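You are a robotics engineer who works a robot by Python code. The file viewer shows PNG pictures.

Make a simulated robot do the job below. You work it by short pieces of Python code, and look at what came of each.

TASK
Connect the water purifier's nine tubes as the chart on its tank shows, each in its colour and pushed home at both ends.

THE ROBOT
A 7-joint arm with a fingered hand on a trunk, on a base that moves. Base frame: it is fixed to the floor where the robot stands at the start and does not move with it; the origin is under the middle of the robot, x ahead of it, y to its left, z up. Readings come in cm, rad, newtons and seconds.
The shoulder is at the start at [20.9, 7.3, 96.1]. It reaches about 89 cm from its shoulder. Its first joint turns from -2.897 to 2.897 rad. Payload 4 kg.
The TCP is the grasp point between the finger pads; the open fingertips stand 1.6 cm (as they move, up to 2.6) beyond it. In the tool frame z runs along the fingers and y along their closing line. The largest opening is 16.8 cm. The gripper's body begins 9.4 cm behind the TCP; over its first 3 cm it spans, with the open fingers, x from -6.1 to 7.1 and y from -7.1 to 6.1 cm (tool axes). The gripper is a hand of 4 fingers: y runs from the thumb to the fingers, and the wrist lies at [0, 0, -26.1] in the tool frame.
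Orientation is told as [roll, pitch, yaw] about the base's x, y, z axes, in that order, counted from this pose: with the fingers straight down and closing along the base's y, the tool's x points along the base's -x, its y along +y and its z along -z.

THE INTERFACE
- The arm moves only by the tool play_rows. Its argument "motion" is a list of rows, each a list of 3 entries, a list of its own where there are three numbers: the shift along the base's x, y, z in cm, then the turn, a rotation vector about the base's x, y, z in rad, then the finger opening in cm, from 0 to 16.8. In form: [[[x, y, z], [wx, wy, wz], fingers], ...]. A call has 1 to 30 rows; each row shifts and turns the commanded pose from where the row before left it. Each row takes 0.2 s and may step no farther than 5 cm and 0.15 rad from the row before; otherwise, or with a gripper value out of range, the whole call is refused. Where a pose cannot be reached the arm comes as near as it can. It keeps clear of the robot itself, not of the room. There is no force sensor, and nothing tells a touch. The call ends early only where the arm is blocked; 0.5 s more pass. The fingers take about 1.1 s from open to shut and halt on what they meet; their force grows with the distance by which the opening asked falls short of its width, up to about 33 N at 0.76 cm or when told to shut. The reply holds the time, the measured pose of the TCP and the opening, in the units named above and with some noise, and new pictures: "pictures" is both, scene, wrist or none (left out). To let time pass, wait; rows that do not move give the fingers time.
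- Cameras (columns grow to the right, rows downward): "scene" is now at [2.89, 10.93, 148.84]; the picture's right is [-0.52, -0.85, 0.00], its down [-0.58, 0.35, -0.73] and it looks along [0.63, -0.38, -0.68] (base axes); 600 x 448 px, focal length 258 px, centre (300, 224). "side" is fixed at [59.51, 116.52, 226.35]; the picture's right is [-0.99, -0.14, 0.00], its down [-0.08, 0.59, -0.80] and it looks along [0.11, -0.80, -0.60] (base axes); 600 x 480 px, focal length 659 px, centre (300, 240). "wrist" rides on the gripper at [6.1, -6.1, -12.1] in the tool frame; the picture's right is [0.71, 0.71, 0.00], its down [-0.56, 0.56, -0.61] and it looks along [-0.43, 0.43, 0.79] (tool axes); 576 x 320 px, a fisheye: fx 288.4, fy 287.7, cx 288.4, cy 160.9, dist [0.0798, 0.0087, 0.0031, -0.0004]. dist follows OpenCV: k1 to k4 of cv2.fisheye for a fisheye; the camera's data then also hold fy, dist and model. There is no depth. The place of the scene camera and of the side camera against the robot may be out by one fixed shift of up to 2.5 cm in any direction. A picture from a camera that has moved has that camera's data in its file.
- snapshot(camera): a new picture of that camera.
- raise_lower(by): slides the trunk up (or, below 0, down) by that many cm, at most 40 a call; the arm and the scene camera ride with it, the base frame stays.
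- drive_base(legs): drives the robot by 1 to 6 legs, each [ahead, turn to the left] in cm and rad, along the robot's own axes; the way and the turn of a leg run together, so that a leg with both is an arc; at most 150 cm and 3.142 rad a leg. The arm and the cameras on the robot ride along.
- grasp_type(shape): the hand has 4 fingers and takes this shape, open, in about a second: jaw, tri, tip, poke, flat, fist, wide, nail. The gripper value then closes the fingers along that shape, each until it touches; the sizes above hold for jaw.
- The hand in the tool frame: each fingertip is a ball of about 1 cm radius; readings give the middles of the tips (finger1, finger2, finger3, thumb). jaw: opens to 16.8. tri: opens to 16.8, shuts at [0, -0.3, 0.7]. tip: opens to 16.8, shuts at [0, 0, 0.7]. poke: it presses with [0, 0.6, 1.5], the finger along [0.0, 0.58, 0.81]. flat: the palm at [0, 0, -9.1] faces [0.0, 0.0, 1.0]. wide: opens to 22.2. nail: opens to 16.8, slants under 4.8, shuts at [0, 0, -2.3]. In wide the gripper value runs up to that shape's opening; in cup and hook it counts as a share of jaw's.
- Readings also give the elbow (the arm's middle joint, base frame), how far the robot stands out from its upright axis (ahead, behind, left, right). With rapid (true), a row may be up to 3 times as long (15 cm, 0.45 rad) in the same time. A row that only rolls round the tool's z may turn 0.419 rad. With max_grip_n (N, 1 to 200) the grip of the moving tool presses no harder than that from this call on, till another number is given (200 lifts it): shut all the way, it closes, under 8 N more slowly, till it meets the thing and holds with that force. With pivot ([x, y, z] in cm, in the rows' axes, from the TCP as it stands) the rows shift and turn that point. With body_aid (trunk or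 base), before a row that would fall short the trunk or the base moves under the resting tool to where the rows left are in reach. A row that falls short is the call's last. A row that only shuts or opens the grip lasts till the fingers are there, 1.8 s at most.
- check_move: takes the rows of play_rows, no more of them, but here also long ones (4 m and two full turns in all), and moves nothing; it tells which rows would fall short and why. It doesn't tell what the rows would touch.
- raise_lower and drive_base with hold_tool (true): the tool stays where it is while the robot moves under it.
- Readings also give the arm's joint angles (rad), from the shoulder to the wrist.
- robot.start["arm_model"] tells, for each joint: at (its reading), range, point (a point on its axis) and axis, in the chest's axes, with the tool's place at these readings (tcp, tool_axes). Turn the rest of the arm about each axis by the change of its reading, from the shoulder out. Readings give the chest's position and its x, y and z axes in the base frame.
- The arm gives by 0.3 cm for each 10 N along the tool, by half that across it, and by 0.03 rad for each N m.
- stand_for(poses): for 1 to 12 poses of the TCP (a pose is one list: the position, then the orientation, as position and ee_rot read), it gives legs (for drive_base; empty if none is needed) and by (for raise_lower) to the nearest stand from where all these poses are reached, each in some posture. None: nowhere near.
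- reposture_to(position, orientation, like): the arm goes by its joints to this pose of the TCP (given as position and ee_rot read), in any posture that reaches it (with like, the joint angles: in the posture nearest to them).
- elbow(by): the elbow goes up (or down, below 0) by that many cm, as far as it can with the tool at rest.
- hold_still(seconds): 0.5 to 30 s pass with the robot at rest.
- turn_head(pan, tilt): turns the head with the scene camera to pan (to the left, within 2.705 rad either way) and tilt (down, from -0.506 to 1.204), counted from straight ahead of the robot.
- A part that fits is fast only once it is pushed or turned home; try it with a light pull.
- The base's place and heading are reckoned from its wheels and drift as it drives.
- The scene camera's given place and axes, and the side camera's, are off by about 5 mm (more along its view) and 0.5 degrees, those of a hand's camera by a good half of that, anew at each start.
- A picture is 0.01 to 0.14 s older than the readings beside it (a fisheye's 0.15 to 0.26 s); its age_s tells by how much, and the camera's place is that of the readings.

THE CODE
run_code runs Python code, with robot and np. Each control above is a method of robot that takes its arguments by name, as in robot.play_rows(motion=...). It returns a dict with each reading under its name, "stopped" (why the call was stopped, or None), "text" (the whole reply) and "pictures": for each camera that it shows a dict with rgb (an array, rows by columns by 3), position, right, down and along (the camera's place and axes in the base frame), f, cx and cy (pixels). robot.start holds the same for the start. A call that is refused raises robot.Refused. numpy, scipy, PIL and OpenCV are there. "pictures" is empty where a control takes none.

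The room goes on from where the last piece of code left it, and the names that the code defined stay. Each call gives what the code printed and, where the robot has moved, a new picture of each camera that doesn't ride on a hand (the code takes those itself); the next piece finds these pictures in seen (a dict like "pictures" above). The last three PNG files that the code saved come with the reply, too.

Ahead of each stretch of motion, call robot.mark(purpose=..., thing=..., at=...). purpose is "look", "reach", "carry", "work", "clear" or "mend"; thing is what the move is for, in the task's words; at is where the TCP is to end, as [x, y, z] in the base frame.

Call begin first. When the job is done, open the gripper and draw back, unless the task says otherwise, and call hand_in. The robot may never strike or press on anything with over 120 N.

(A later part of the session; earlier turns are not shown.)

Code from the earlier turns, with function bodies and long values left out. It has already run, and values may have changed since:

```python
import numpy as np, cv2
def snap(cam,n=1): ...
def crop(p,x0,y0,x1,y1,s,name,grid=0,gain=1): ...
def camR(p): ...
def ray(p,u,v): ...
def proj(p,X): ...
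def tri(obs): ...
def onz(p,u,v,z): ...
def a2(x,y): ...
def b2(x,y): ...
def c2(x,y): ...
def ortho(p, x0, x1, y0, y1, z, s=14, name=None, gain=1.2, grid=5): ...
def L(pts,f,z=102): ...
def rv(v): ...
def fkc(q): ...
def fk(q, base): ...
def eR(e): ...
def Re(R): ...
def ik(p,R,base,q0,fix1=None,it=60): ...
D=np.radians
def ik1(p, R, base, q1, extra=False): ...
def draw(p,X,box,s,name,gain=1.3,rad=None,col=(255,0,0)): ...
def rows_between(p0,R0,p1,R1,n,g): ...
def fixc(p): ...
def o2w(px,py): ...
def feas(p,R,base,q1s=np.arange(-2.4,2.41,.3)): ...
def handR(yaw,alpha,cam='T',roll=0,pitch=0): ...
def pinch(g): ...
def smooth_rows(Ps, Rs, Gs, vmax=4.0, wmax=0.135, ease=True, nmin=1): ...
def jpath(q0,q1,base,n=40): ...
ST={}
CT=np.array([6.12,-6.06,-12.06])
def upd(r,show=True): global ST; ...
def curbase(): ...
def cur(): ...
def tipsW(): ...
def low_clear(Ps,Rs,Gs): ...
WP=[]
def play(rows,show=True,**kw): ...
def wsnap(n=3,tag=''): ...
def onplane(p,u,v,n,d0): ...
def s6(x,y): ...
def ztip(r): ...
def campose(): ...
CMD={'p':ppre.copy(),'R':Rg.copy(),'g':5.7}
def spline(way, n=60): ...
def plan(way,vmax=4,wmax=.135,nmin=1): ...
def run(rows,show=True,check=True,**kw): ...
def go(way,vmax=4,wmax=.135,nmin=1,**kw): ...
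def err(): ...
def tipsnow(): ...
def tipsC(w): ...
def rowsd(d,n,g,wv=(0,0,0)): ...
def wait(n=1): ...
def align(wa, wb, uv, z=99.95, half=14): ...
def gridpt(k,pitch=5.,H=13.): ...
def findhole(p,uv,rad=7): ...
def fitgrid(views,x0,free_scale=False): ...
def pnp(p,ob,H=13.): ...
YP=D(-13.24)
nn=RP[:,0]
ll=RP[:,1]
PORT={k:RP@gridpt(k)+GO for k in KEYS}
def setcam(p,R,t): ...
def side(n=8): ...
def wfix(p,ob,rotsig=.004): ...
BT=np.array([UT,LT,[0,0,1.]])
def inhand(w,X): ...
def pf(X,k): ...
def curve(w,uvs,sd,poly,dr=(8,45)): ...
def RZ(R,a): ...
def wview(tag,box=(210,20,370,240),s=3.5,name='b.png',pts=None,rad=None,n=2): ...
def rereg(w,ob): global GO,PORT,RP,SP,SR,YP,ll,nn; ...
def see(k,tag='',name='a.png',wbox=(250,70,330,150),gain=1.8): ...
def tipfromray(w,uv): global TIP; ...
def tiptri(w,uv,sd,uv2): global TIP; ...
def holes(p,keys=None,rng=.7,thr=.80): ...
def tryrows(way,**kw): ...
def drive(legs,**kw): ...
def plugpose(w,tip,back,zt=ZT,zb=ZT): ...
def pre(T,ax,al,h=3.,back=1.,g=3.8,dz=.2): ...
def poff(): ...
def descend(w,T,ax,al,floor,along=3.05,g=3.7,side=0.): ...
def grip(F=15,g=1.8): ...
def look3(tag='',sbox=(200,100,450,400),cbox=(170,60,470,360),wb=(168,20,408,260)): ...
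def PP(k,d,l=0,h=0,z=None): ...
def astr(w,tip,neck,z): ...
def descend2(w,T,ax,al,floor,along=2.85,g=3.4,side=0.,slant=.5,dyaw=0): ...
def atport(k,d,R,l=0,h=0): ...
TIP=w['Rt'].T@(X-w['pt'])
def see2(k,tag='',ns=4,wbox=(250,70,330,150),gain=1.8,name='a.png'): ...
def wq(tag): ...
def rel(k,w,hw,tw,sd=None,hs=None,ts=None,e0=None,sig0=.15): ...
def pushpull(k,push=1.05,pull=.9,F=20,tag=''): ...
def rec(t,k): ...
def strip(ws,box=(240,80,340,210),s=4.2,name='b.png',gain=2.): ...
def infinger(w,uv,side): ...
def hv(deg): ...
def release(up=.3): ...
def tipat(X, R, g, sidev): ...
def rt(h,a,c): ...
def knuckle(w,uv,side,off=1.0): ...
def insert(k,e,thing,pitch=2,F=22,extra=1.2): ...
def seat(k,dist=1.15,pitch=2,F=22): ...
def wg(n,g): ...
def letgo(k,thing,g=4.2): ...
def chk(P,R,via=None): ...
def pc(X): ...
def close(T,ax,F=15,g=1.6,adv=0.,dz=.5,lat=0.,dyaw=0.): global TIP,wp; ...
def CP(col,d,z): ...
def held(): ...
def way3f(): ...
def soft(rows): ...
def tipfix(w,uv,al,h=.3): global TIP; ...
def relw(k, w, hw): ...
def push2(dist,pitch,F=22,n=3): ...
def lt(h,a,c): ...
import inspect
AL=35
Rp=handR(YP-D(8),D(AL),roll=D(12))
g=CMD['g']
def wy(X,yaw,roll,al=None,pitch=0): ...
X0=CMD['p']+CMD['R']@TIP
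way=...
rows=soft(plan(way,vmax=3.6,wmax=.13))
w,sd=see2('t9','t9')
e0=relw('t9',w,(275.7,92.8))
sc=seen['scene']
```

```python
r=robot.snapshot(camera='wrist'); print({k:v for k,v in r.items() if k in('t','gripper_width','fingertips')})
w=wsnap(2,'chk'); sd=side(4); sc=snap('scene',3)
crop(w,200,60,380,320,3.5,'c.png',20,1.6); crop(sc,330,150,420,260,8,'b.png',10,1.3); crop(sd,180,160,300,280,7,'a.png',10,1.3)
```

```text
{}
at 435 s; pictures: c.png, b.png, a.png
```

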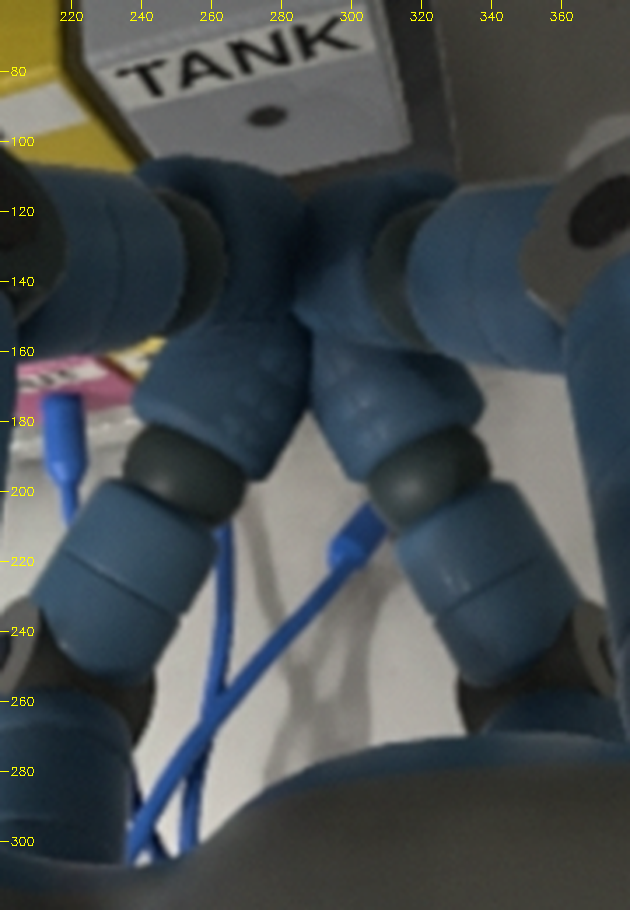

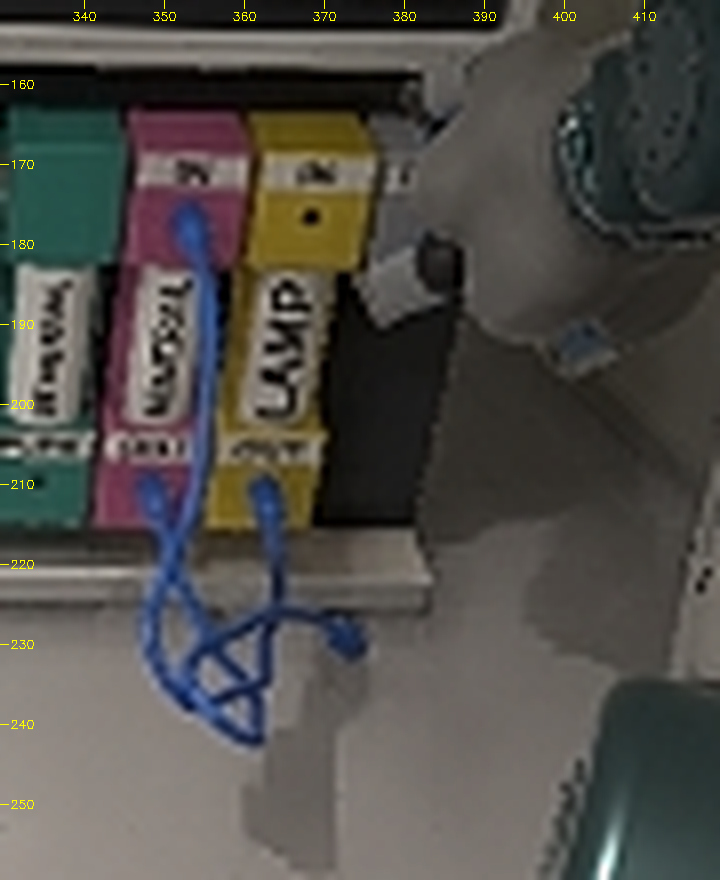

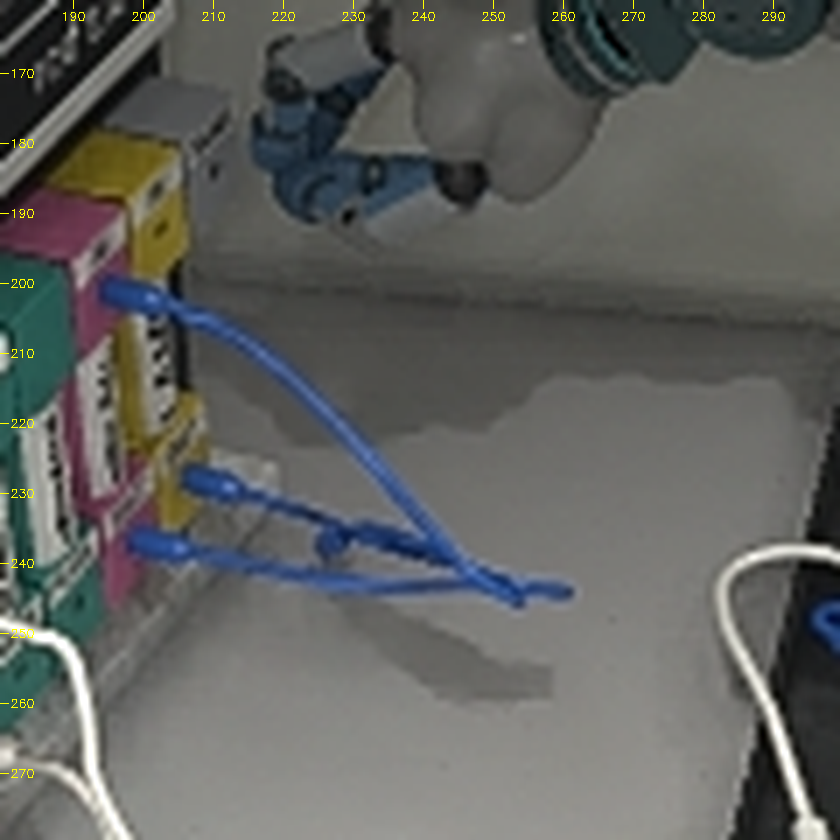

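```python
sd=side(10); sc=snap('scene',8)
crop(sd,205,215,270,260,16,'a.png',5,1.4); crop(sc,340,205,390,250,18,'b.png',5,1.5); crop(w,220,180,340,320,6,'c.png',10,1.6)
for k in ('b8','b7','t7','t8'): print(k,proj(sc,PORT[k]).round(1),proj(sd,PORT[k]).round(1),proj(w,PORT[k]).round(1))
```

```text
b8 [366.3 215.4] [206.2 227.5] [258.2 165. ]
b7 [352.1 215.1] [198.6 236.5] [215.4 173.5]
t7 [356.8 181.6] [194.6 200.7] [138.5 128.4]
t8 [372.3 181.9] [202.6 192.1] [199.4 111. ]
at 435 s; pictures: a.png, b.png, c.png
```

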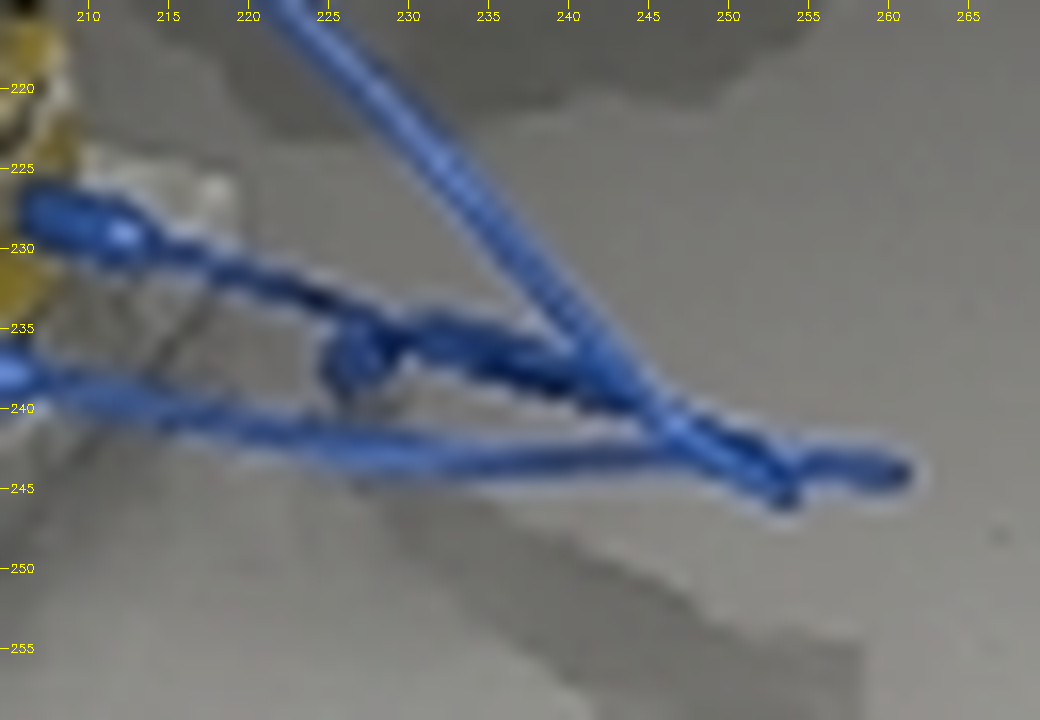

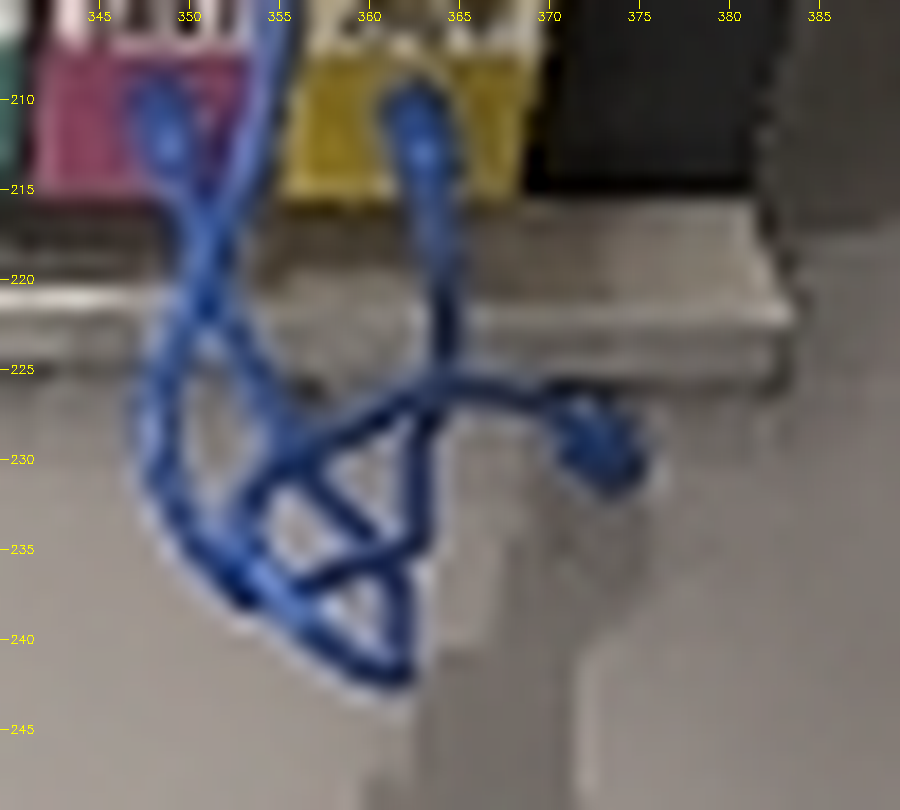

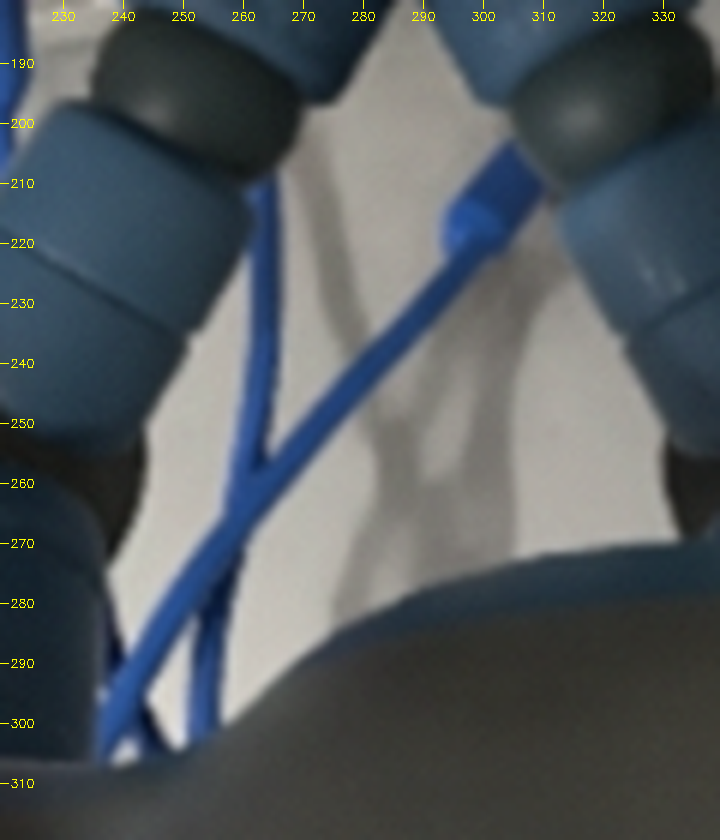

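```python
o=np.array([4.0,5.3])
def T3(wp_,sp_,cp_):
    ob=[]
    if wp_: ob.append((w,*wp_))
    if sp_: ob.append((sd,*sp_))
    if cp_: ob.append((sc,*(np.array(cp_)+o)))
    X,e=tri(ob); print(X.round(2),pc(X),e); return X
Nk=T3((297.5,221),(229,235.7),(370.7,227.5))
S1=T3((301,214),(227,237.3),(372.5,229.3))
S2=T3((307,206),(226,239),(374,231))
C1=T3((260,262),(238.5,237),(364,226))
C2=T3((240,297),(246,240),(356,230))
A1=T3(None,(261,244),(361.5,242)); A2=T3(None,(253.5,246),(353,238)); A3=T3(None,(245,240),(348.5,231))
d=S2-Nk; print(d/np.linalg.norm(d), np.degrees(np.arctan2(d[1],d[0])))
```

```text
[101.28 -45.47 102.89] [[  8.5   6.2 102.9]] [0.24, 0.21, 0.34]
[101.98 -46.26 101.64] [[  8.6   5.3 101.6]] [0.05, 0.09, 0.11]
[102.68 -47.25 100.23] [[  8.8   4.4 100.2]] [0.22, 0.15, 0.24]
[ 97.87 -41.   106.33] [[  7.8  10.5 106.3]] [0.54, 0.96, 0.56]
[ 95.23 -37.81 107.28] [[  7.3  13.8 107.3]] [0.81, 1.23, 1.0]
[ 89.13 -35.82 108.22] [[  7.2  20.2 108.2]] [0.23, 0.23]
[ 90.99 -33.98 108.58] [[  6.8  18.8 108.6]] [0.14, 0.14]
[ 93.13 -33.46 110.26] [[  6.6  16.9 110.3]] [0.45, 0.45]
[ 0.4  -0.51 -0.76] -51.686776735246
at 435 s; pictures: none, as the robot has not moved
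```

```python
wa=[p for p in WP if p['tag']=='astride'][-1]; crop(wa,100,0,480,320,2.8,'a.png',20,1.6); crop(w,100,0,480,320,2.8,'b.png',20,1.3)
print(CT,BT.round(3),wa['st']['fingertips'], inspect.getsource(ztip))
```

```text
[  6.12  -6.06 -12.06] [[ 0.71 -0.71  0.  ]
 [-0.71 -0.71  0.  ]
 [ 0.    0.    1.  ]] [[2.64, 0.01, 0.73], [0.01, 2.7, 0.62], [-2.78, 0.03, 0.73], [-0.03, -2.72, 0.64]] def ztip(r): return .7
at 435 s; pictures: a.png, b.png
```

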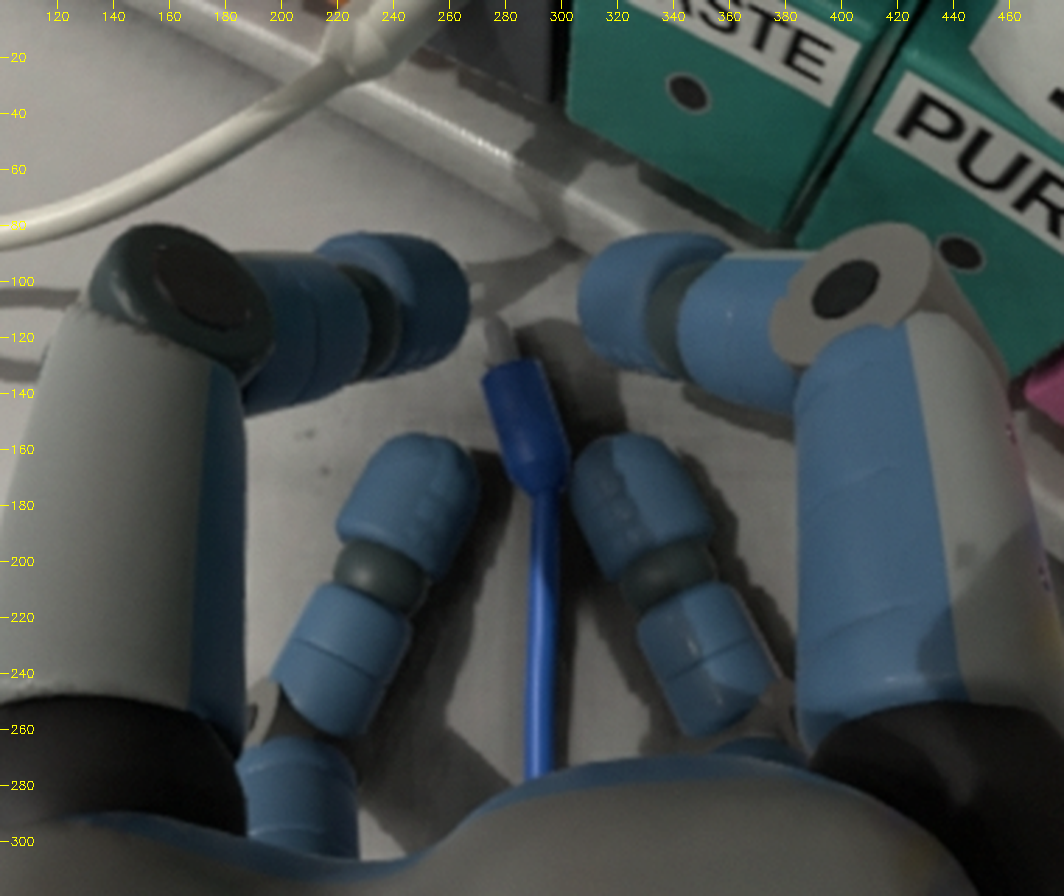

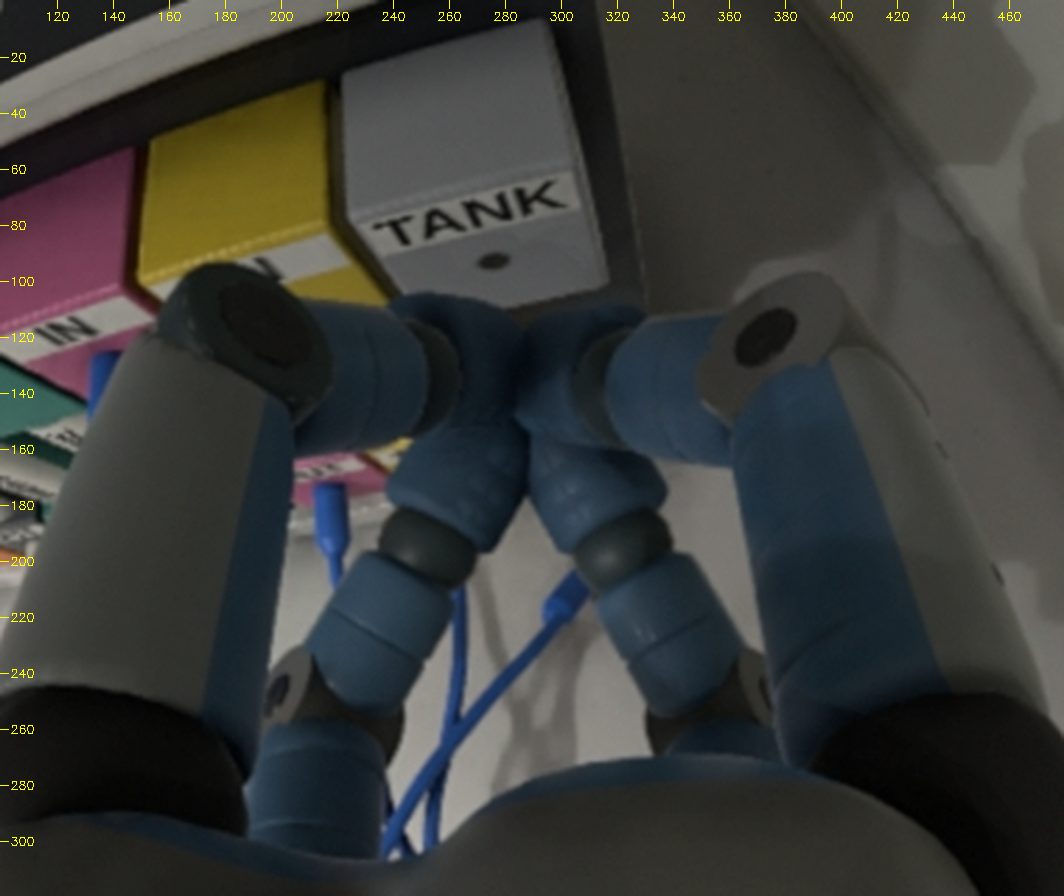

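```python
def onplane(p,uv,axis):
    o,d=ray(p,*uv); o=p['Rt'].T@(o-p['pt']); d=p['Rt'].T@d; t=-o[axis]/d[axis]; return (o+t*d).round(2),round(t,1)
# finger3 (-x): plane y=0 ; finger2 (+y): plane x=0 ; finger1 (+x): y=0 ; thumb: x=0
for p,L in ((wa,dict(dj3=((236,205),1),kn3=((209,257),1),dj2=((337,205),0),kn2=((362,256),0),tip3=((253,171),1))),(w,dict(dj3=((252,195),1),kn3=((220,252),1),dj2=((322,195),0),kn2=((353,253),0)))):
    for k,(uv,a) in L.items(): print(k,onplane(p,uv,a))
# symmetric use: upper knuckle of finger1 has the same (r,z) as the lower
for r_,z_ in ((6,-4.5),(6.5,-4),(5.5,-3.5),(6,-3.7)):
    print(r_,z_,proj(wa,wa['pt']+wa['Rt']@np.array([r_,0,z_])).round(0),proj(wa,wa['pt']+wa['Rt']@np.array([-r_,0,z_])).round(0))
```

```text
dj3 (array([-3.93,  0.  , -1.34]), np.float64(15.9))
kn3 (array([-5.7 ,  0.  , -3.92]), np.float64(15.6))
dj2 (array([ 0.  ,  3.8 , -1.42]), np.float64(15.7))
kn2 (array([ 0.  ,  5.38, -3.99]), np.float64(15.3))
tip3 (array([-2.78, -0.  ,  0.58]), np.float64(16.6))
dj3 (array([-2.55,  0.  , -1.54]), np.float64(14.9))
kn3 (array([-4.66,  0.  , -4.07]), np.float64(14.7))
dj2 (array([ 0.  ,  2.53, -1.55]), np.float64(14.9))
kn2 (array([ 0.  ,  4.53, -4.18]), np.float64(14.6))
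6 -4.5 [420. 124.] [204. 268.]
6.5 -4 [427. 107.] [201. 264.]
5.5 -3.5 [398. 117.] [213. 249.]
6 -3.7 [411. 112.] [207. 256.]
at 435 s; pictures: none, as the robot has not moved
```

```python
def fmodel(g):
    r=g/2+.95; prof=np.array([[r,.7],[r+1.22,-1.45],[r+3.1-.07*r,-4.05],[4.4,-10.5]]); out=[]
    for dx,dy in ((1,0),(0,1),(-1,0),(0,-1)):
        P=np.c_[prof[:,0]*dx,prof[:,0]*dy,prof[:,1]]; out.append(np.vstack([np.linspace(a,b,n,endpoint=False) for a,b,n in zip(P[:-1],P[1:],(4,5,9))]))
    rad=np.r_[np.full(4,1.),np.full(5,1.05),np.full(9,1.25)]
    pts=np.vstack(out+[[[0,0,-13],[0,0,-17],[0,0,-21],[0,0,-26]],[[3.3,0,-12.5],[-3.3,0,-12.5],[0,3.3,-12.5],[0,-3.3,-12.5]],[CT]]); rr=np.r_[np.tile(rad,4),4.2,4,4.2,5,2.6,2.6,2.6,2.6,2.0]
    return pts,rr
def dense(P,st=.4):
    P=np.array(P,float); return np.vstack([np.linspace(a,b,max(2,int(np.linalg.norm(b-a)/st))) for a,b in zip(P[:-1],P[1:])])
def clear(p,R,g,tubes):
    pts,rr=fmodel(g); X=p+pts@R.T
    o={k:round(float((np.linalg.norm(X[:,None]-t[None],axis=2)-rr[:,None]).min()-.28),1) for k,t in tubes.items()}
    o['tab']=round(float((X[:,2]-rr).min()-99.1),1); dd=-(X-PORT['b0'])@nn-rr; o['face']=round(float(np.where(X[:,2]-rr>122.6,dd+4,dd).min()),1); return o
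TB={'Bbl':dense([(105.6,-43.85,106),(97.9,-41.6,105.8),(93.5,-39.8,106.5),(90,-37,108)]),'Bbu':dense([(106.7,-39,119),(101,-37.7,117),(93.1,-33.5,110.3),(89.1,-35.8,108.2)]),
    'Bcl':dense([(106.7,-39,106),(97,-37.5,105.5),(91,-38,106.5)]),'free':dense([(101.0,-45.1,103.3),(97.9,-41.5,106.2),(95.2,-38,107.3),(91,-34,108.6)])}
pax=np.array([.42,-.52,-.745]); pax/=np.linalg.norm(pax); Gc=Nk+1.1*pax
def spin(R,deg): return R@rv([0,0,D(deg)])
res=[]
for yw in range(-50,31,10):
  for al in range(25,66,5):
    for sp in range(-45,46,15):
        R=spin(handR(D(yw),D(al)),sp); ang=np.degrees(np.arccos(R[:,2]@pax))
        if ang>42: continue
        c=clear(Gc-.7*R[:,2],R,2.8,TB); res.append((min(c.values()),round(ang),yw,al,sp,c))
res.sort(key=lambda t:-(min(t[0],.5)-.02*t[1]))
for r_ in res[:25]: print(r_)
```

```text
(0.5, 21, -20, 60, 30, {'Bbl': 0.5, 'Bbu': 2.2, 'Bcl': 0.5, 'free': 0.6, 'tab': 0.8, 'face': 2.1})
(0.4, 20, -20, 50, 45, {'Bbl': 0.5, 'Bbu': 2.2, 'Bcl': 0.4, 'free': 0.8, 'tab': 0.5, 'face': 2.8})
(0.4, 24, -20, 65, 30, {'Bbl': 0.4, 'Bbu': 2.1, 'Bcl': 0.6, 'free': 0.9, 'tab': 1.0, 'face': 1.6})
(0.3, 20, -30, 65, 15, {'Bbl': 0.4, 'Bbu': 1.3, 'Bcl': 0.3, 'free': 0.9, 'tab': 1.1, 'face': 1.5})
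(0.3, 20, -30, 65, 30, {'Bbl': 0.6, 'Bbu': 1.1, 'Bcl': 0.3, 'free': 1.1, 'tab': 1.0, 'face': 1.4})
(0.3, 20, -20, 55, 45, {'Bbl': 0.3, 'Bbu': 2.1, 'Bcl': 0.5, 'free': 1.0, 'tab': 0.6, 'face': 2.7})
(0.3, 21, -20, 60, 45, {'Bbl': 0.3, 'Bbu': 2.0, 'Bcl': 0.6, 'free': 1.0, 'tab': 0.8, 'face': 2.1})
(0.2, 17, -30, 60, 15, {'Bbl': 0.3, 'Bbu': 1.3, 'Bcl': 0.2, 'free': 0.6, 'tab': 1.0, 'face': 2.1})
(0.2, 17, -30, 60, 30, {'Bbl': 0.8, 'Bbu': 1.0, 'Bcl': 0.2, 'free': 1.1, 'tab': 0.8, 'face': 2.0})
(0.1, 15, -30, 55, 15, {'Bbl': 0.3, 'Bbu': 1.3, 'Bcl': 0.1, 'free': 0.2, 'tab': 0.8, 'face': 2.6})
(0.2, 20, -20, 55, 30, {'Bbl': 0.6, 'Bbu': 2.3, 'Bcl': 0.5, 'free': 0.2, 'tab': 0.7, 'face': 2.7})
(0.2, 21, -20, 45, 45, {'Bbl': 0.6, 'Bbu': 2.4, 'Bcl': 0.4, 'free': 0.2, 'tab': 0.3, 'face': 2.9})
(0.1, 17, -30, 60, -45, {'Bbl': 0.1, 'Bbu': 0.4, 'Bcl': 0.4, 'free': 1.2, 'tab': 0.8, 'face': 2.2})
(0.1, 17, -30, 60, 45, {'Bbl': 0.1, 'Bbu': 1.0, 'Bcl': 0.4, 'free': 1.2, 'tab': 0.8, 'face': 2.2})
(0.1, 18, -40, 65, 30, {'Bbl': 0.1, 'Bbu': 0.4, 'Bcl': 0.1, 'free': 1.0, 'tab': 1.0, 'face': 1.4})
(-0.0, 15, -30, 55, 30, {'Bbl': 1.0, 'Bbu': 1.0, 'Bcl': -0.0, 'free': 1.2, 'tab': 0.7, 'face': 2.5})
(-0.0, 15, -30, 55, 45, {'Bbl': -0.0, 'Bbu': 0.9, 'Bcl': 0.3, 'free': 1.2, 'tab': 0.6, 'face': 2.7})
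(0.1, 20, -30, 65, -45, {'Bbl': 0.1, 'Bbu': 0.8, 'Bcl': 0.6, 'free': 1.0, 'tab': 1.0, 'face': 1.7})
(0.1, 20, -30, 65, 45, {'Bbl': 0.1, 'Bbu': 1.1, 'Bcl': 0.6, 'free': 1.0, 'tab': 1.0, 'face': 1.7})
(0.1, 21, -20, 60, -45, {'Bbl': 0.3, 'Bbu': 0.1, 'Bcl': 0.6, 'free': 1.0, 'tab': 0.8, 'face': 2.1})
(-0.1, 14, -40, 60, 30, {'Bbl': -0.1, 'Bbu': 0.2, 'Bcl': -0.1, 'free': 1.1, 'tab': 0.8, 'face': 1.9})
(0.1, 24, -20, 65, -45, {'Bbl': 0.1, 'Bbu': 0.4, 'Bcl': 0.7, 'free': 1.0, 'tab': 1.0, 'face': 1.6})
(0.1, 24, -20, 65, 45, {'Bbl': 0.1, 'Bbu': 1.9, 'Bcl': 0.7, 'free': 1.0, 'tab': 1.0, 'face': 1.6})
(-0.1, 15, -30, 55, -45, {'Bbl': -0.0, 'Bbu': -0.1, 'Bcl': 0.3, 'free': 1.2, 'tab': 0.6, 'face': 2.7})
(-0.0, 21, -20, 45, -30, {'Bbl': -0.0, 'Bbu': 1.1, 'Bcl': 0.8, 'free': 1.0, 'tab': 0.4, 'face': 3.0})
at 435 s; pictures: none, as the robot has not moved
```

```python
print(ST['joint angles'],ST["joints allow a turn about the tool's z of"])
TB['plug']=dense([Nk,Nk+2.6*pax]); 
def appr(R,g,dirv,L=6):
    cs=[clear(Gc-.7*R[:,2]-s*dirv,R,g,TB) for s in np.arange(0,L,.5)]; o={k:min(c[k] for c in cs) for k in cs[0]}; o['plug']=round(o['plug']-.3,1); return o
res=[]
for yw in range(-40,1,10):
  for al in range(40,61,5):
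    for sp in (-45,-30,15,25,35,45):
        R=spin(handR(D(yw),D(al)),sp); ang=np.degrees(np.arccos(R[:,2]@pax))
        if ang>32: continue
        for nm,dv in (('z',R[:,2]),('mid',(R[:,2]+pax)/np.linalg.norm(R[:,2]+pax)),('p',pax)):
            c=appr(R,4.,dv); res.append((min(c.values()),round(ang),yw,al,sp,nm,c))
res.sort(key=lambda t:-(min(t[0],.5)-.02*t[1]))
for r_ in res[:14]:
    R=spin(handR(D(r_[2]),D(r_[3])),r_[4]); print(r_, tryrows([(Gc-6*R[:,2],R,4),(Gc-.7*R[:,2],R,4)],vmax=4)[1][:70])
```

```text
[-1.026, 1.028, 0.663, 0.805, -0.443, 0.691, 2.66] [0.349, -5.934]
(0.2, 26, -10, 55, 45, 'p', {'Bbl': 0.2, 'Bbu': 0.7, 'Bcl': 0.2, 'free': 0.5, 'plug': 1.1, 'tab': 0.3, 'face': 2.2}) would fall short: row 5 (row 5: joint 7 at its end (1 is at the should
(0.2, 26, -10, 60, 45, 'p', {'Bbl': 0.2, 'Bbu': 0.5, 'Bcl': 0.3, 'free': 0.6, 'plug': 1.1, 'tab': 0.5, 'face': 1.6}) would fall short: row 6 (row 6: joint 7 at its end (1 is at the should
(0.0, 27, -10, 50, 45, 'p', {'Bbl': 0.2, 'Bbu': 0.8, 'Bcl': 0.1, 'free': 0.0, 'plug': 1.1, 'tab': 0.1, 'face': 2.3}) every row is in reach
(0.0, 28, -10, 45, -30, 'p', {'Bbl': 0.0, 'Bbu': 0.8, 'Bcl': 0.6, 'free': 0.5, 'plug': 1.0, 'tab': -0.0, 'face': 2.5}) every row is in reach
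(-0.2, 20, -20, 55, 45, 'p', {'Bbl': -0.2, 'Bbu': -0.1, 'Bcl': -0.1, 'free': 0.5, 'plug': 1.2, 'tab': 0.3, 'face': 2.2}) would fall short: row 6 (row 6: joint 7 at its end (1 is at the should
(-0.2, 21, -20, 60, 45, 'p', {'Bbl': -0.2, 'Bbu': -0.2, 'Bcl': 0.0, 'free': 0.5, 'plug': 1.2, 'tab': 0.5, 'face': 1.7}) every row is in reach
(-0.3, 20, -20, 50, 45, 'p', {'Bbl': -0.1, 'Bbu': -0.0, 'Bcl': -0.3, 'free': 0.5, 'plug': 1.2, 'tab': 0.1, 'face': 2.3}) would fall short: row 6 (row 6: joint 7 at its end (1 is at the should
(-0.3, 21, -20, 60, 35, 'p', {'Bbl': 0.2, 'Bbu': -0.0, 'Bcl': -0.3, 'free': 0.7, 'plug': 1.2, 'tab': 0.5, 'face': 1.6}) every row is in reach
(-0.2, 26, -10, 60, 35, 'p', {'Bbl': -0.2, 'Bbu': 0.8, 'Bcl': 0.1, 'free': 0.2, 'plug': 1.1, 'tab': 0.5, 'face': 1.8}) every row is in reach
(-0.1, 31, 0, 60, -30, 'p', {'Bbl': -0.1, 'Bbu': 0.9, 'Bcl': 1.1, 'free': 0.5, 'plug': 1.0, 'tab': 0.5, 'face': 1.5}) every row is in reach
(-0.4, 17, -30, 60, 35, 'mid', {'Bbl': -0.3, 'Bbu': -0.2, 'Bcl': -0.4, 'free': 0.6, 'plug': 1.2, 'tab': 0.5, 'face': 1.5}) every row is in reach
(-0.2, 27, -10, 50, -45, 'p', {'Bbl': 0.2, 'Bbu': -0.2, 'Bcl': 0.1, 'free': 0.0, 'plug': 1.1, 'tab': 0.1, 'face': 2.3}) every row is in reach
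(-0.2, 30, -10, 40, -30, 'p', {'Bbl': -0.1, 'Bbu': 1.0, 'Bcl': 0.5, 'free': 0.1, 'plug': 1.0, 'tab': -0.2, 'face': 2.7}) every row is in reach
(-0.4, 21, -20, 45, 45, 'mid', {'Bbl': -0.4, 'Bbu': 0.9, 'Bcl': -0.4, 'free': 0.4, 'plug': 1.1, 'tab': -0.1, 'face': 2.5}) would fall short: row 6, 8 (row 6: joint 7 at its end (1 is at the sho
at 435 s; pictures: scene, side
```

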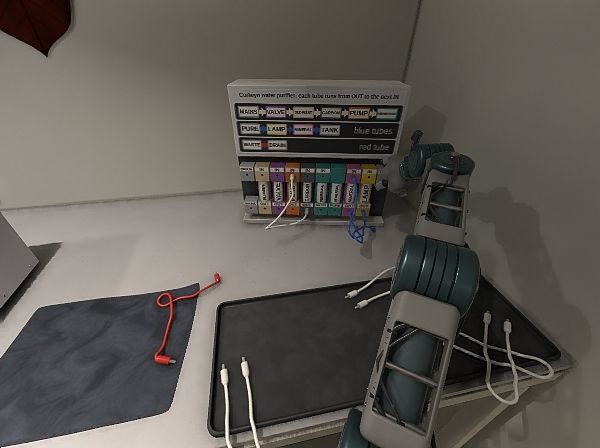

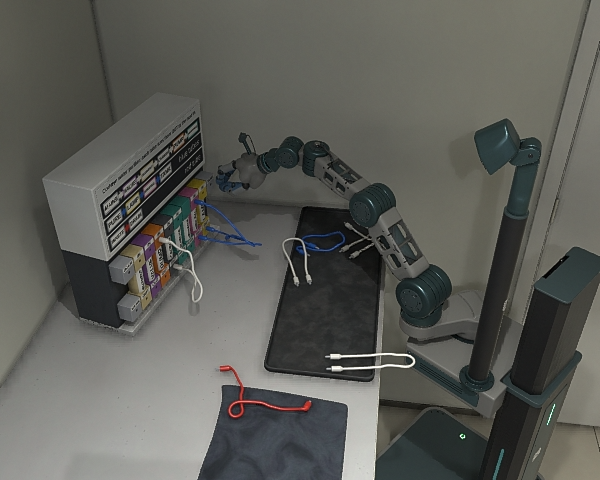

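```python
def rowsclear(rows,tubes):
    p=CMD['p'].copy(); R=CMD['R'].copy(); cs=[]
    for d,wv,g in rows:
        for f in (.5,1): cs.append(clear(p+f*np.array(d),rv(f*np.array(wv))@R,g,tubes))
        p=p+d; R=rv(wv)@R
    return {k:min(c[k] for c in cs) for k in cs[0]}
Rg=spin(handR(D(-9),D(48)),-32); print(appr(Rg,3.8,pax),np.degrees(np.arccos(Rg[:,2]@pax)))
pf_=Gc-.7*Rg[:,2]
way=[(pf_-8*pax+[1,-3.5,2],Rg,3.8),(pf_-3.6*pax,Rg,3.8)]
rows=soft(plan(way,vmax=2.5,wmax=.13)); print(len(rows),rowsclear(rows,TB))
c=rowsclear(rows,TB)
if min(c.values())>-.1:
    robot.mark(purpose='mend',thing='blue tube, dropped plug',at=list(pf_))
    w0=w; r=run(rows,show=False); w=wview('pre4',box=(190,40,390,280),s=4,name='c.png',pts=[Nk,Gc,Nk+3.9*pax]); sd=side(6); crop(sd,190,190,290,270,10,'a.png',10,1.4)
```

```text
{'Bbl': -0.1, 'Bbu': 0.9, 'Bcl': 0.7, 'free': 0.4, 'plug': 0.9, 'tab': 0.1, 'face': 2.5} 27.767947915666145
12 {'Bbl': -0.5, 'Bbu': 1.6, 'Bcl': 1.2, 'free': 0.2, 'plug': 1.5, 'tab': 2.8, 'face': 2.3}
at 435 s; pictures: none, as the robot has not moved
```

```python
best=None
for o1 in ([1,-3.5,2],[1.5,-3,1],[2,-2,1],[0,-4,1],[-1,-4,0],[0,-2,2],[2,-1,2]):
  for o2 in ([0,0,0],[0,-.6,0],[.5,-.5,0],[-.5,-.5,0],[0,-.6,.5],[.5,0,.5]):
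    way=[(pf_-8*pax+o1,Rg,3.6),(pf_-3.6*pax+o2,Rg,3.6)]; rows=soft(plan(way,vmax=2.5,wmax=.13)); c=rowsclear(rows,TB); s=min(c.values())-.1*np.linalg.norm(o2)
    if best is None or s>best[0]: best=(s,o1,o2,c,rows)
print(best[:4]); rows=best[4]
if best[0]>-.2:
    robot.mark(purpose='mend',thing='blue tube, dropped plug',at=list(pf_))
    w0=w; r=run(rows,show=False); w=wview('pre4',box=(190,40,390,280),s=4,name='c.png',pts=[Nk,Gc,Nk+3.9*pax]); sd=side(6); crop(sd,190,190,290,270,10,'a.png',10,1.4)
```

```text
(np.float64(-0.37071067811865477), [0, -2, 2], [0.5, 0, 0.5], {'Bbl': -0.3, 'Bbu': 0.7, 'Bcl': 1.4, 'free': -0.2, 'plug': 1.4, 'tab': 3.4, 'face': 2.4})
at 435 s; pictures: none, as the robot has not moved
```

```python
def who(p,R,g,t):
    pts,rr=fmodel(g); X=p+pts@R.T; dd=np.linalg.norm(X[:,None]-t[None],axis=2)-rr[:,None]-.28; i,j=np.unravel_index(dd.argmin(),dd.shape); return i//18,i%18,round(dd[i,j],1)
for s in np.arange(0,9,1.): print(s,who(pf_-s*pax,Rg,3.6,TB['Bbl']),who(pf_-s*pax,Rg,3.6,TB['free']),pc((pf_-s*pax)+fmodel(3.6)[0][[0,18,36,54]]@Rg.T).tolist())
p=CMD['p'].copy(); R=CMD['R'].copy()
for d,wv,g in rows: p=p+d; R=rv(wv)@R; print(pc(p),who(p,R,g,TB['Bbl']),who(p,R,g,TB['free']))
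```

```text
0.0 (np.int64(3), np.int64(6), np.float64(0.0)) (np.int64(3), np.int64(12), np.float64(0.7)) [[8.7, 3.5, 103.9], [9.1, 5.8, 101.7], [8.5, 7.6, 100.3], [8.1, 5.3, 102.5]]
1.0 (np.int64(3), np.int64(4), np.float64(-0.1)) (np.int64(3), np.int64(11), np.float64(1.0)) [[8.6, 4.1, 104.6], [9.1, 6.3, 102.4], [8.4, 8.1, 101.0], [8.0, 5.9, 103.2]]
2.0 (np.int64(3), np.int64(3), np.float64(-0.1)) (np.int64(3), np.int64(0), np.float64(1.1)) [[8.5, 4.6, 105.4], [9.0, 6.9, 103.1], [8.3, 8.7, 101.8], [7.9, 6.4, 104.0]]
3.0 (np.int64(3), np.int64(1), np.float64(-0.1)) (np.int64(2), np.int64(0), np.float64(1.0)) [[8.4, 5.1, 106.1], [8.9, 7.4, 103.9], [8.3, 9.2, 102.5], [7.8, 6.9, 104.7]]
4.0 (np.int64(3), np.int64(0), np.float64(-0.1)) (np.int64(2), np.int64(0), np.float64(0.7)) [[8.4, 5.7, 106.8], [8.8, 7.9, 104.6], [8.2, 9.7, 103.3], [7.7, 7.4, 105.5]]
5.0 (np.int64(3), np.int64(0), np.float64(0.2)) (np.int64(2), np.int64(0), np.float64(0.4)) [[8.3, 6.2, 107.6], [8.7, 8.5, 105.4], [8.1, 10.3, 104.0], [7.7, 8.0, 106.2]]
6.0 (np.int64(2), np.int64(4), np.float64(-0.3)) (np.int64(2), np.int64(0), np.float64(0.2)) [[8.2, 6.7, 108.3], [8.7, 9.0, 106.1], [8.0, 10.8, 104.7], [7.6, 8.5, 107.0]]
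7.0 (np.int64(2), np.int64(2), np.float64(-0.8)) (np.int64(2), np.int64(0), np.float64(-0.2)) [[8.1, 7.2, 109.1], [8.6, 9.5, 106.9], [7.9, 11.3, 105.5], [7.5, 9.0, 107.7]]
8.0 (np.int64(2), np.int64(0), np.float64(-1.0)) (np.int64(2), np.int64(0), np.float64(-0.5)) [[8.0, 7.8, 109.8], [8.5, 10.1, 107.6], [7.9, 11.8, 106.2], [7.4, 9.6, 108.4]]
[[  9.    5.3 120.4]] (np.int64(2), np.int64(0), np.float64(12.5)) (np.int64(2), np.int64(9), np.float64(12.7))
[[  8.9   6.9 119.9]] (np.int64(2), np.int64(0), np.float64(11.7)) (np.int64(2), np.int64(9), np.float64(11.7))
[[  8.7   8.  119.1]] (np.int64(2), np.int64(0), np.float64(10.5)) (np.int64(2), np.int64(0), np.float64(10.3))
[[  8.6   8.8 117.9]] (np.int64(2), np.int64(9), np.float64(9.0)) (np.int64(2), np.int64(0), np.float64(8.7))
[[  8.5   9.3 116.4]] (np.int64(2), np.int64(9), np.float64(7.2)) (np.int64(2), np.int64(0), np.float64(6.9))
[[  8.4   9.6 114.7]] (np.int64(2), np.int64(0), np.float64(5.4)) (np.int64(2), np.int64(0), np.float64(5.1))
[[  8.4   9.8 112.8]] (np.int64(2), np.int64(0), np.float64(3.5)) (np.int64(2), np.int64(0), np.float64(3.3))
[[  8.3   9.8 110.8]] (np.int64(2), np.int64(0), np.float64(1.8)) (np.int64(2), np.int64(0), np.float64(1.7))
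[[  8.3   9.1 108.7]] (np.int64(2), np.int64(0), np.float64(0.4)) (np.int64(2), np.int64(0), np.float64(0.4))
[[  8.3   8.  106.7]] (np.int64(3), np.int64(0), np.float64(-0.0)) (np.int64(2), np.int64(0), np.float64(-0.2))
[[  8.3   7.7 106.1]] (np.int64(3), np.int64(0), np.float64(-0.3)) (np.int64(2), np.int64(0), np.float64(-0.0))
[[  8.3   7.5 105.8]] (np.int64(3), np.int64(0), np.float64(-0.2)) (np.int64(2), np.int64(0), np.float64(0.1))
at 435 s; pictures: none, as the robot has not moved
```

```python
from scipy.spatial import Delaunay
HULL={g_:Delaunay(fmodel(g_)[0][:72]) for g_ in (1.2,3.4)}
def caged(p,R,t): return bool((HULL[3.4].find_simplex((t-p)@R)>=0).any())
res=[]
for yw in range(-20,31,10):
  for al in range(35,66,5):
    for sp in range(-45,31,15):
        R=spin(handR(D(yw),D(al)),sp); ang=np.degrees(np.arccos(R[:,2]@pax))
        if ang>45: continue
        for sh in (0,.5):
            p=Gc+.2*pax-.7*R[:,2]-sh*ll
            if caged(p,R,TB['Bbl']): continue
            for nm,dv in (('z',R[:,2]),('mid',(R[:,2]+pax)/np.linalg.norm(R[:,2]+pax)),('dn',np.array([0,0,-1.]))):
                cs=[clear(p-s*dv,R,3.4,TB) for s in np.arange(0,8,.7)]; c={k:min(c[k] for c in cs) for k in cs[0]}; c['plug']=round(c['plug']-.3,1)
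                res.append((min(c.values()),round(ang),yw,al,sp,sh,nm,c))
res.sort(key=lambda t:-(min(t[0],.5)-.03*t[1]-.3*t[5]))
for r_ in res[:18]: print(r_)
```

```text
(0.2, 35, 0, 45, 15, 0.5, 'z', {'Bbl': 0.3, 'Bbu': 4.8, 'Bcl': 2.5, 'free': 0.5, 'plug': 0.4, 'tab': 0.2, 'face': 3.0})
(0.1, 37, 0, 40, 15, 0.5, 'z', {'Bbl': 0.4, 'Bbu': 4.6, 'Bcl': 2.3, 'free': 0.4, 'plug': 0.3, 'tab': 0.1, 'face': 3.1})
(0.2, 41, 10, 45, 15, 0.5, 'z', {'Bbl': 0.3, 'Bbu': 6.5, 'Bcl': 3.9, 'free': 0.4, 'plug': 0.2, 'tab': 0.2, 'face': 2.7})
(0.2, 41, 10, 45, 15, 0.5, 'mid', {'Bbl': 0.3, 'Bbu': 4.3, 'Bcl': 2.4, 'free': 0.4, 'plug': 0.3, 'tab': 0.2, 'face': 2.7})
(-0.1, 37, 0, 40, 15, 0, 'z', {'Bbl': -0.1, 'Bbu': 4.2, 'Bcl': 1.9, 'free': 0.5, 'plug': 0.5, 'tab': 0.1, 'face': 3.1})
(0.1, 39, 10, 50, 15, 0.5, 'z', {'Bbl': 0.1, 'Bbu': 6.5, 'Bcl': 3.8, 'free': 0.5, 'plug': 0.3, 'tab': 0.3, 'face': 2.6})
(0.1, 39, 10, 50, 15, 0.5, 'mid', {'Bbl': 0.1, 'Bbu': 4.1, 'Bcl': 2.6, 'free': 0.2, 'plug': 0.4, 'tab': 0.3, 'face': 2.6})
(-0.1, 33, 0, 50, 15, 0.5, 'z', {'Bbl': -0.1, 'Bbu': 5.1, 'Bcl': 2.6, 'free': 0.3, 'plug': 0.4, 'tab': 0.3, 'face': 2.9})
(0.2, 43, 20, 55, 30, 0.5, 'z', {'Bbl': 0.5, 'Bbu': 7.4, 'Bcl': 3.9, 'free': 0.2, 'plug': 0.2, 'tab': 0.4, 'face': 2.1})
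(0.1, 45, 20, 50, 30, 0, 'z', {'Bbl': 0.3, 'Bbu': 7.2, 'Bcl': 3.5, 'free': 0.1, 'plug': 0.5, 'tab': 0.2, 'face': 2.6})
(-0.2, 35, 0, 45, 15, 0, 'z', {'Bbl': -0.2, 'Bbu': 4.4, 'Bcl': 2.0, 'free': 0.4, 'plug': 0.5, 'tab': 0.2, 'face': 3.0})
(-0.0, 43, 10, 40, 15, 0, 'z', {'Bbl': -0.0, 'Bbu': 6.1, 'Bcl': 3.5, 'free': 0.3, 'plug': 0.3, 'tab': 0.1, 'face': 2.8})
(-0.0, 43, 10, 40, 15, 0, 'mid', {'Bbl': -0.0, 'Bbu': 3.7, 'Bcl': 1.7, 'free': 0.3, 'plug': 0.5, 'tab': 0.1, 'face': 2.8})
(0.2, 45, 20, 50, 15, 0.5, 'mid', {'Bbl': 0.2, 'Bbu': 4.7, 'Bcl': 3.9, 'free': 0.4, 'plug': 0.2, 'tab': 0.3, 'face': 2.3})
(0.2, 45, 20, 50, 30, 0.5, 'z', {'Bbl': 0.8, 'Bbu': 7.6, 'Bcl': 4.0, 'free': 0.3, 'plug': 0.3, 'tab': 0.2, 'face': 2.6})
(-0.1, 40, 0, 35, 15, 0, 'z', {'Bbl': 0.0, 'Bbu': 4.2, 'Bcl': 1.8, 'free': 0.3, 'plug': 0.4, 'tab': -0.1, 'face': 3.2})
(-0.2, 33, -10, 35, 15, 0.5, 'z', {'Bbl': -0.2, 'Bbu': 2.6, 'Bcl': 0.3, 'free': 0.4, 'plug': 0.3, 'tab': -0.1, 'face': 3.2})
(0.1, 43, 10, 40, 15, 0.5, 'z', {'Bbl': 0.5, 'Bbu': 6.6, 'Bcl': 4.0, 'free': 0.3, 'plug': 0.1, 'tab': 0.1, 'face': 2.8})
at 435 s; pictures: none, as the robot has not moved
```

```python
Rg=spin(handR(D(-2),D(45)),15); pf_=Gc+.2*pax-.7*Rg[:,2]-.4*ll; z_=Rg[:,2]
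way=[(pf_-8*z_+[0,0,3],Rg,3.5),(pf_-3*z_,Rg,3.5)]; rows=soft(plan(way,vmax=2.6,wmax=.13)); c=rowsclear(rows,TB); print(len(rows),c)
if min(c.values())>-.15:
    robot.mark(purpose='mend',thing='blue tube, dropped plug',at=list(pf_))
    w0=w; r=run(rows,show=False); w=wview('pre4',box=(190,40,390,280),s=4,name='c.png',pts=[Nk,Gc,Nk+3.9*pax]); sd=side(6); crop(sd,190,190,290,270,10,'a.png',10,1.4)
```

```text
10 {'Bbl': -0.2, 'Bbu': 4.6, 'Bcl': 2.1, 'free': 0.4, 'plug': 1.5, 'tab': 2.3, 'face': 2.5}
at 435 s; pictures: none, as the robot has not moved
```

```python
way=[(pf_-8*z_+[0,0,3]-.8*ll,Rg,3.5),(pf_-3*z_-.4*ll,Rg,3.5)]; rows=soft(plan(way,vmax=2.6,wmax=.13)); c=rowsclear(rows,TB); print(len(rows),c)
robot.mark(purpose='mend',thing='blue tube, dropped plug',at=list(pf_))
w0=w; r=run(rows,show=False); w=wview('pre4',box=(190,40,390,280),s=4,name='c.png',pts=[Nk,Gc,Nk+3.9*pax]); sd=side(6); crop(sd,190,190,290,270,10,'a.png',10,1.4)
```

```text
10 {'Bbl': 0.2, 'Bbu': 5.1, 'Bcl': 2.5, 'free': 0.6, 'plug': 1.5, 'tab': 2.3, 'face': 2.5}
at 438 s; pictures: scene, side, c.png, a.png
```

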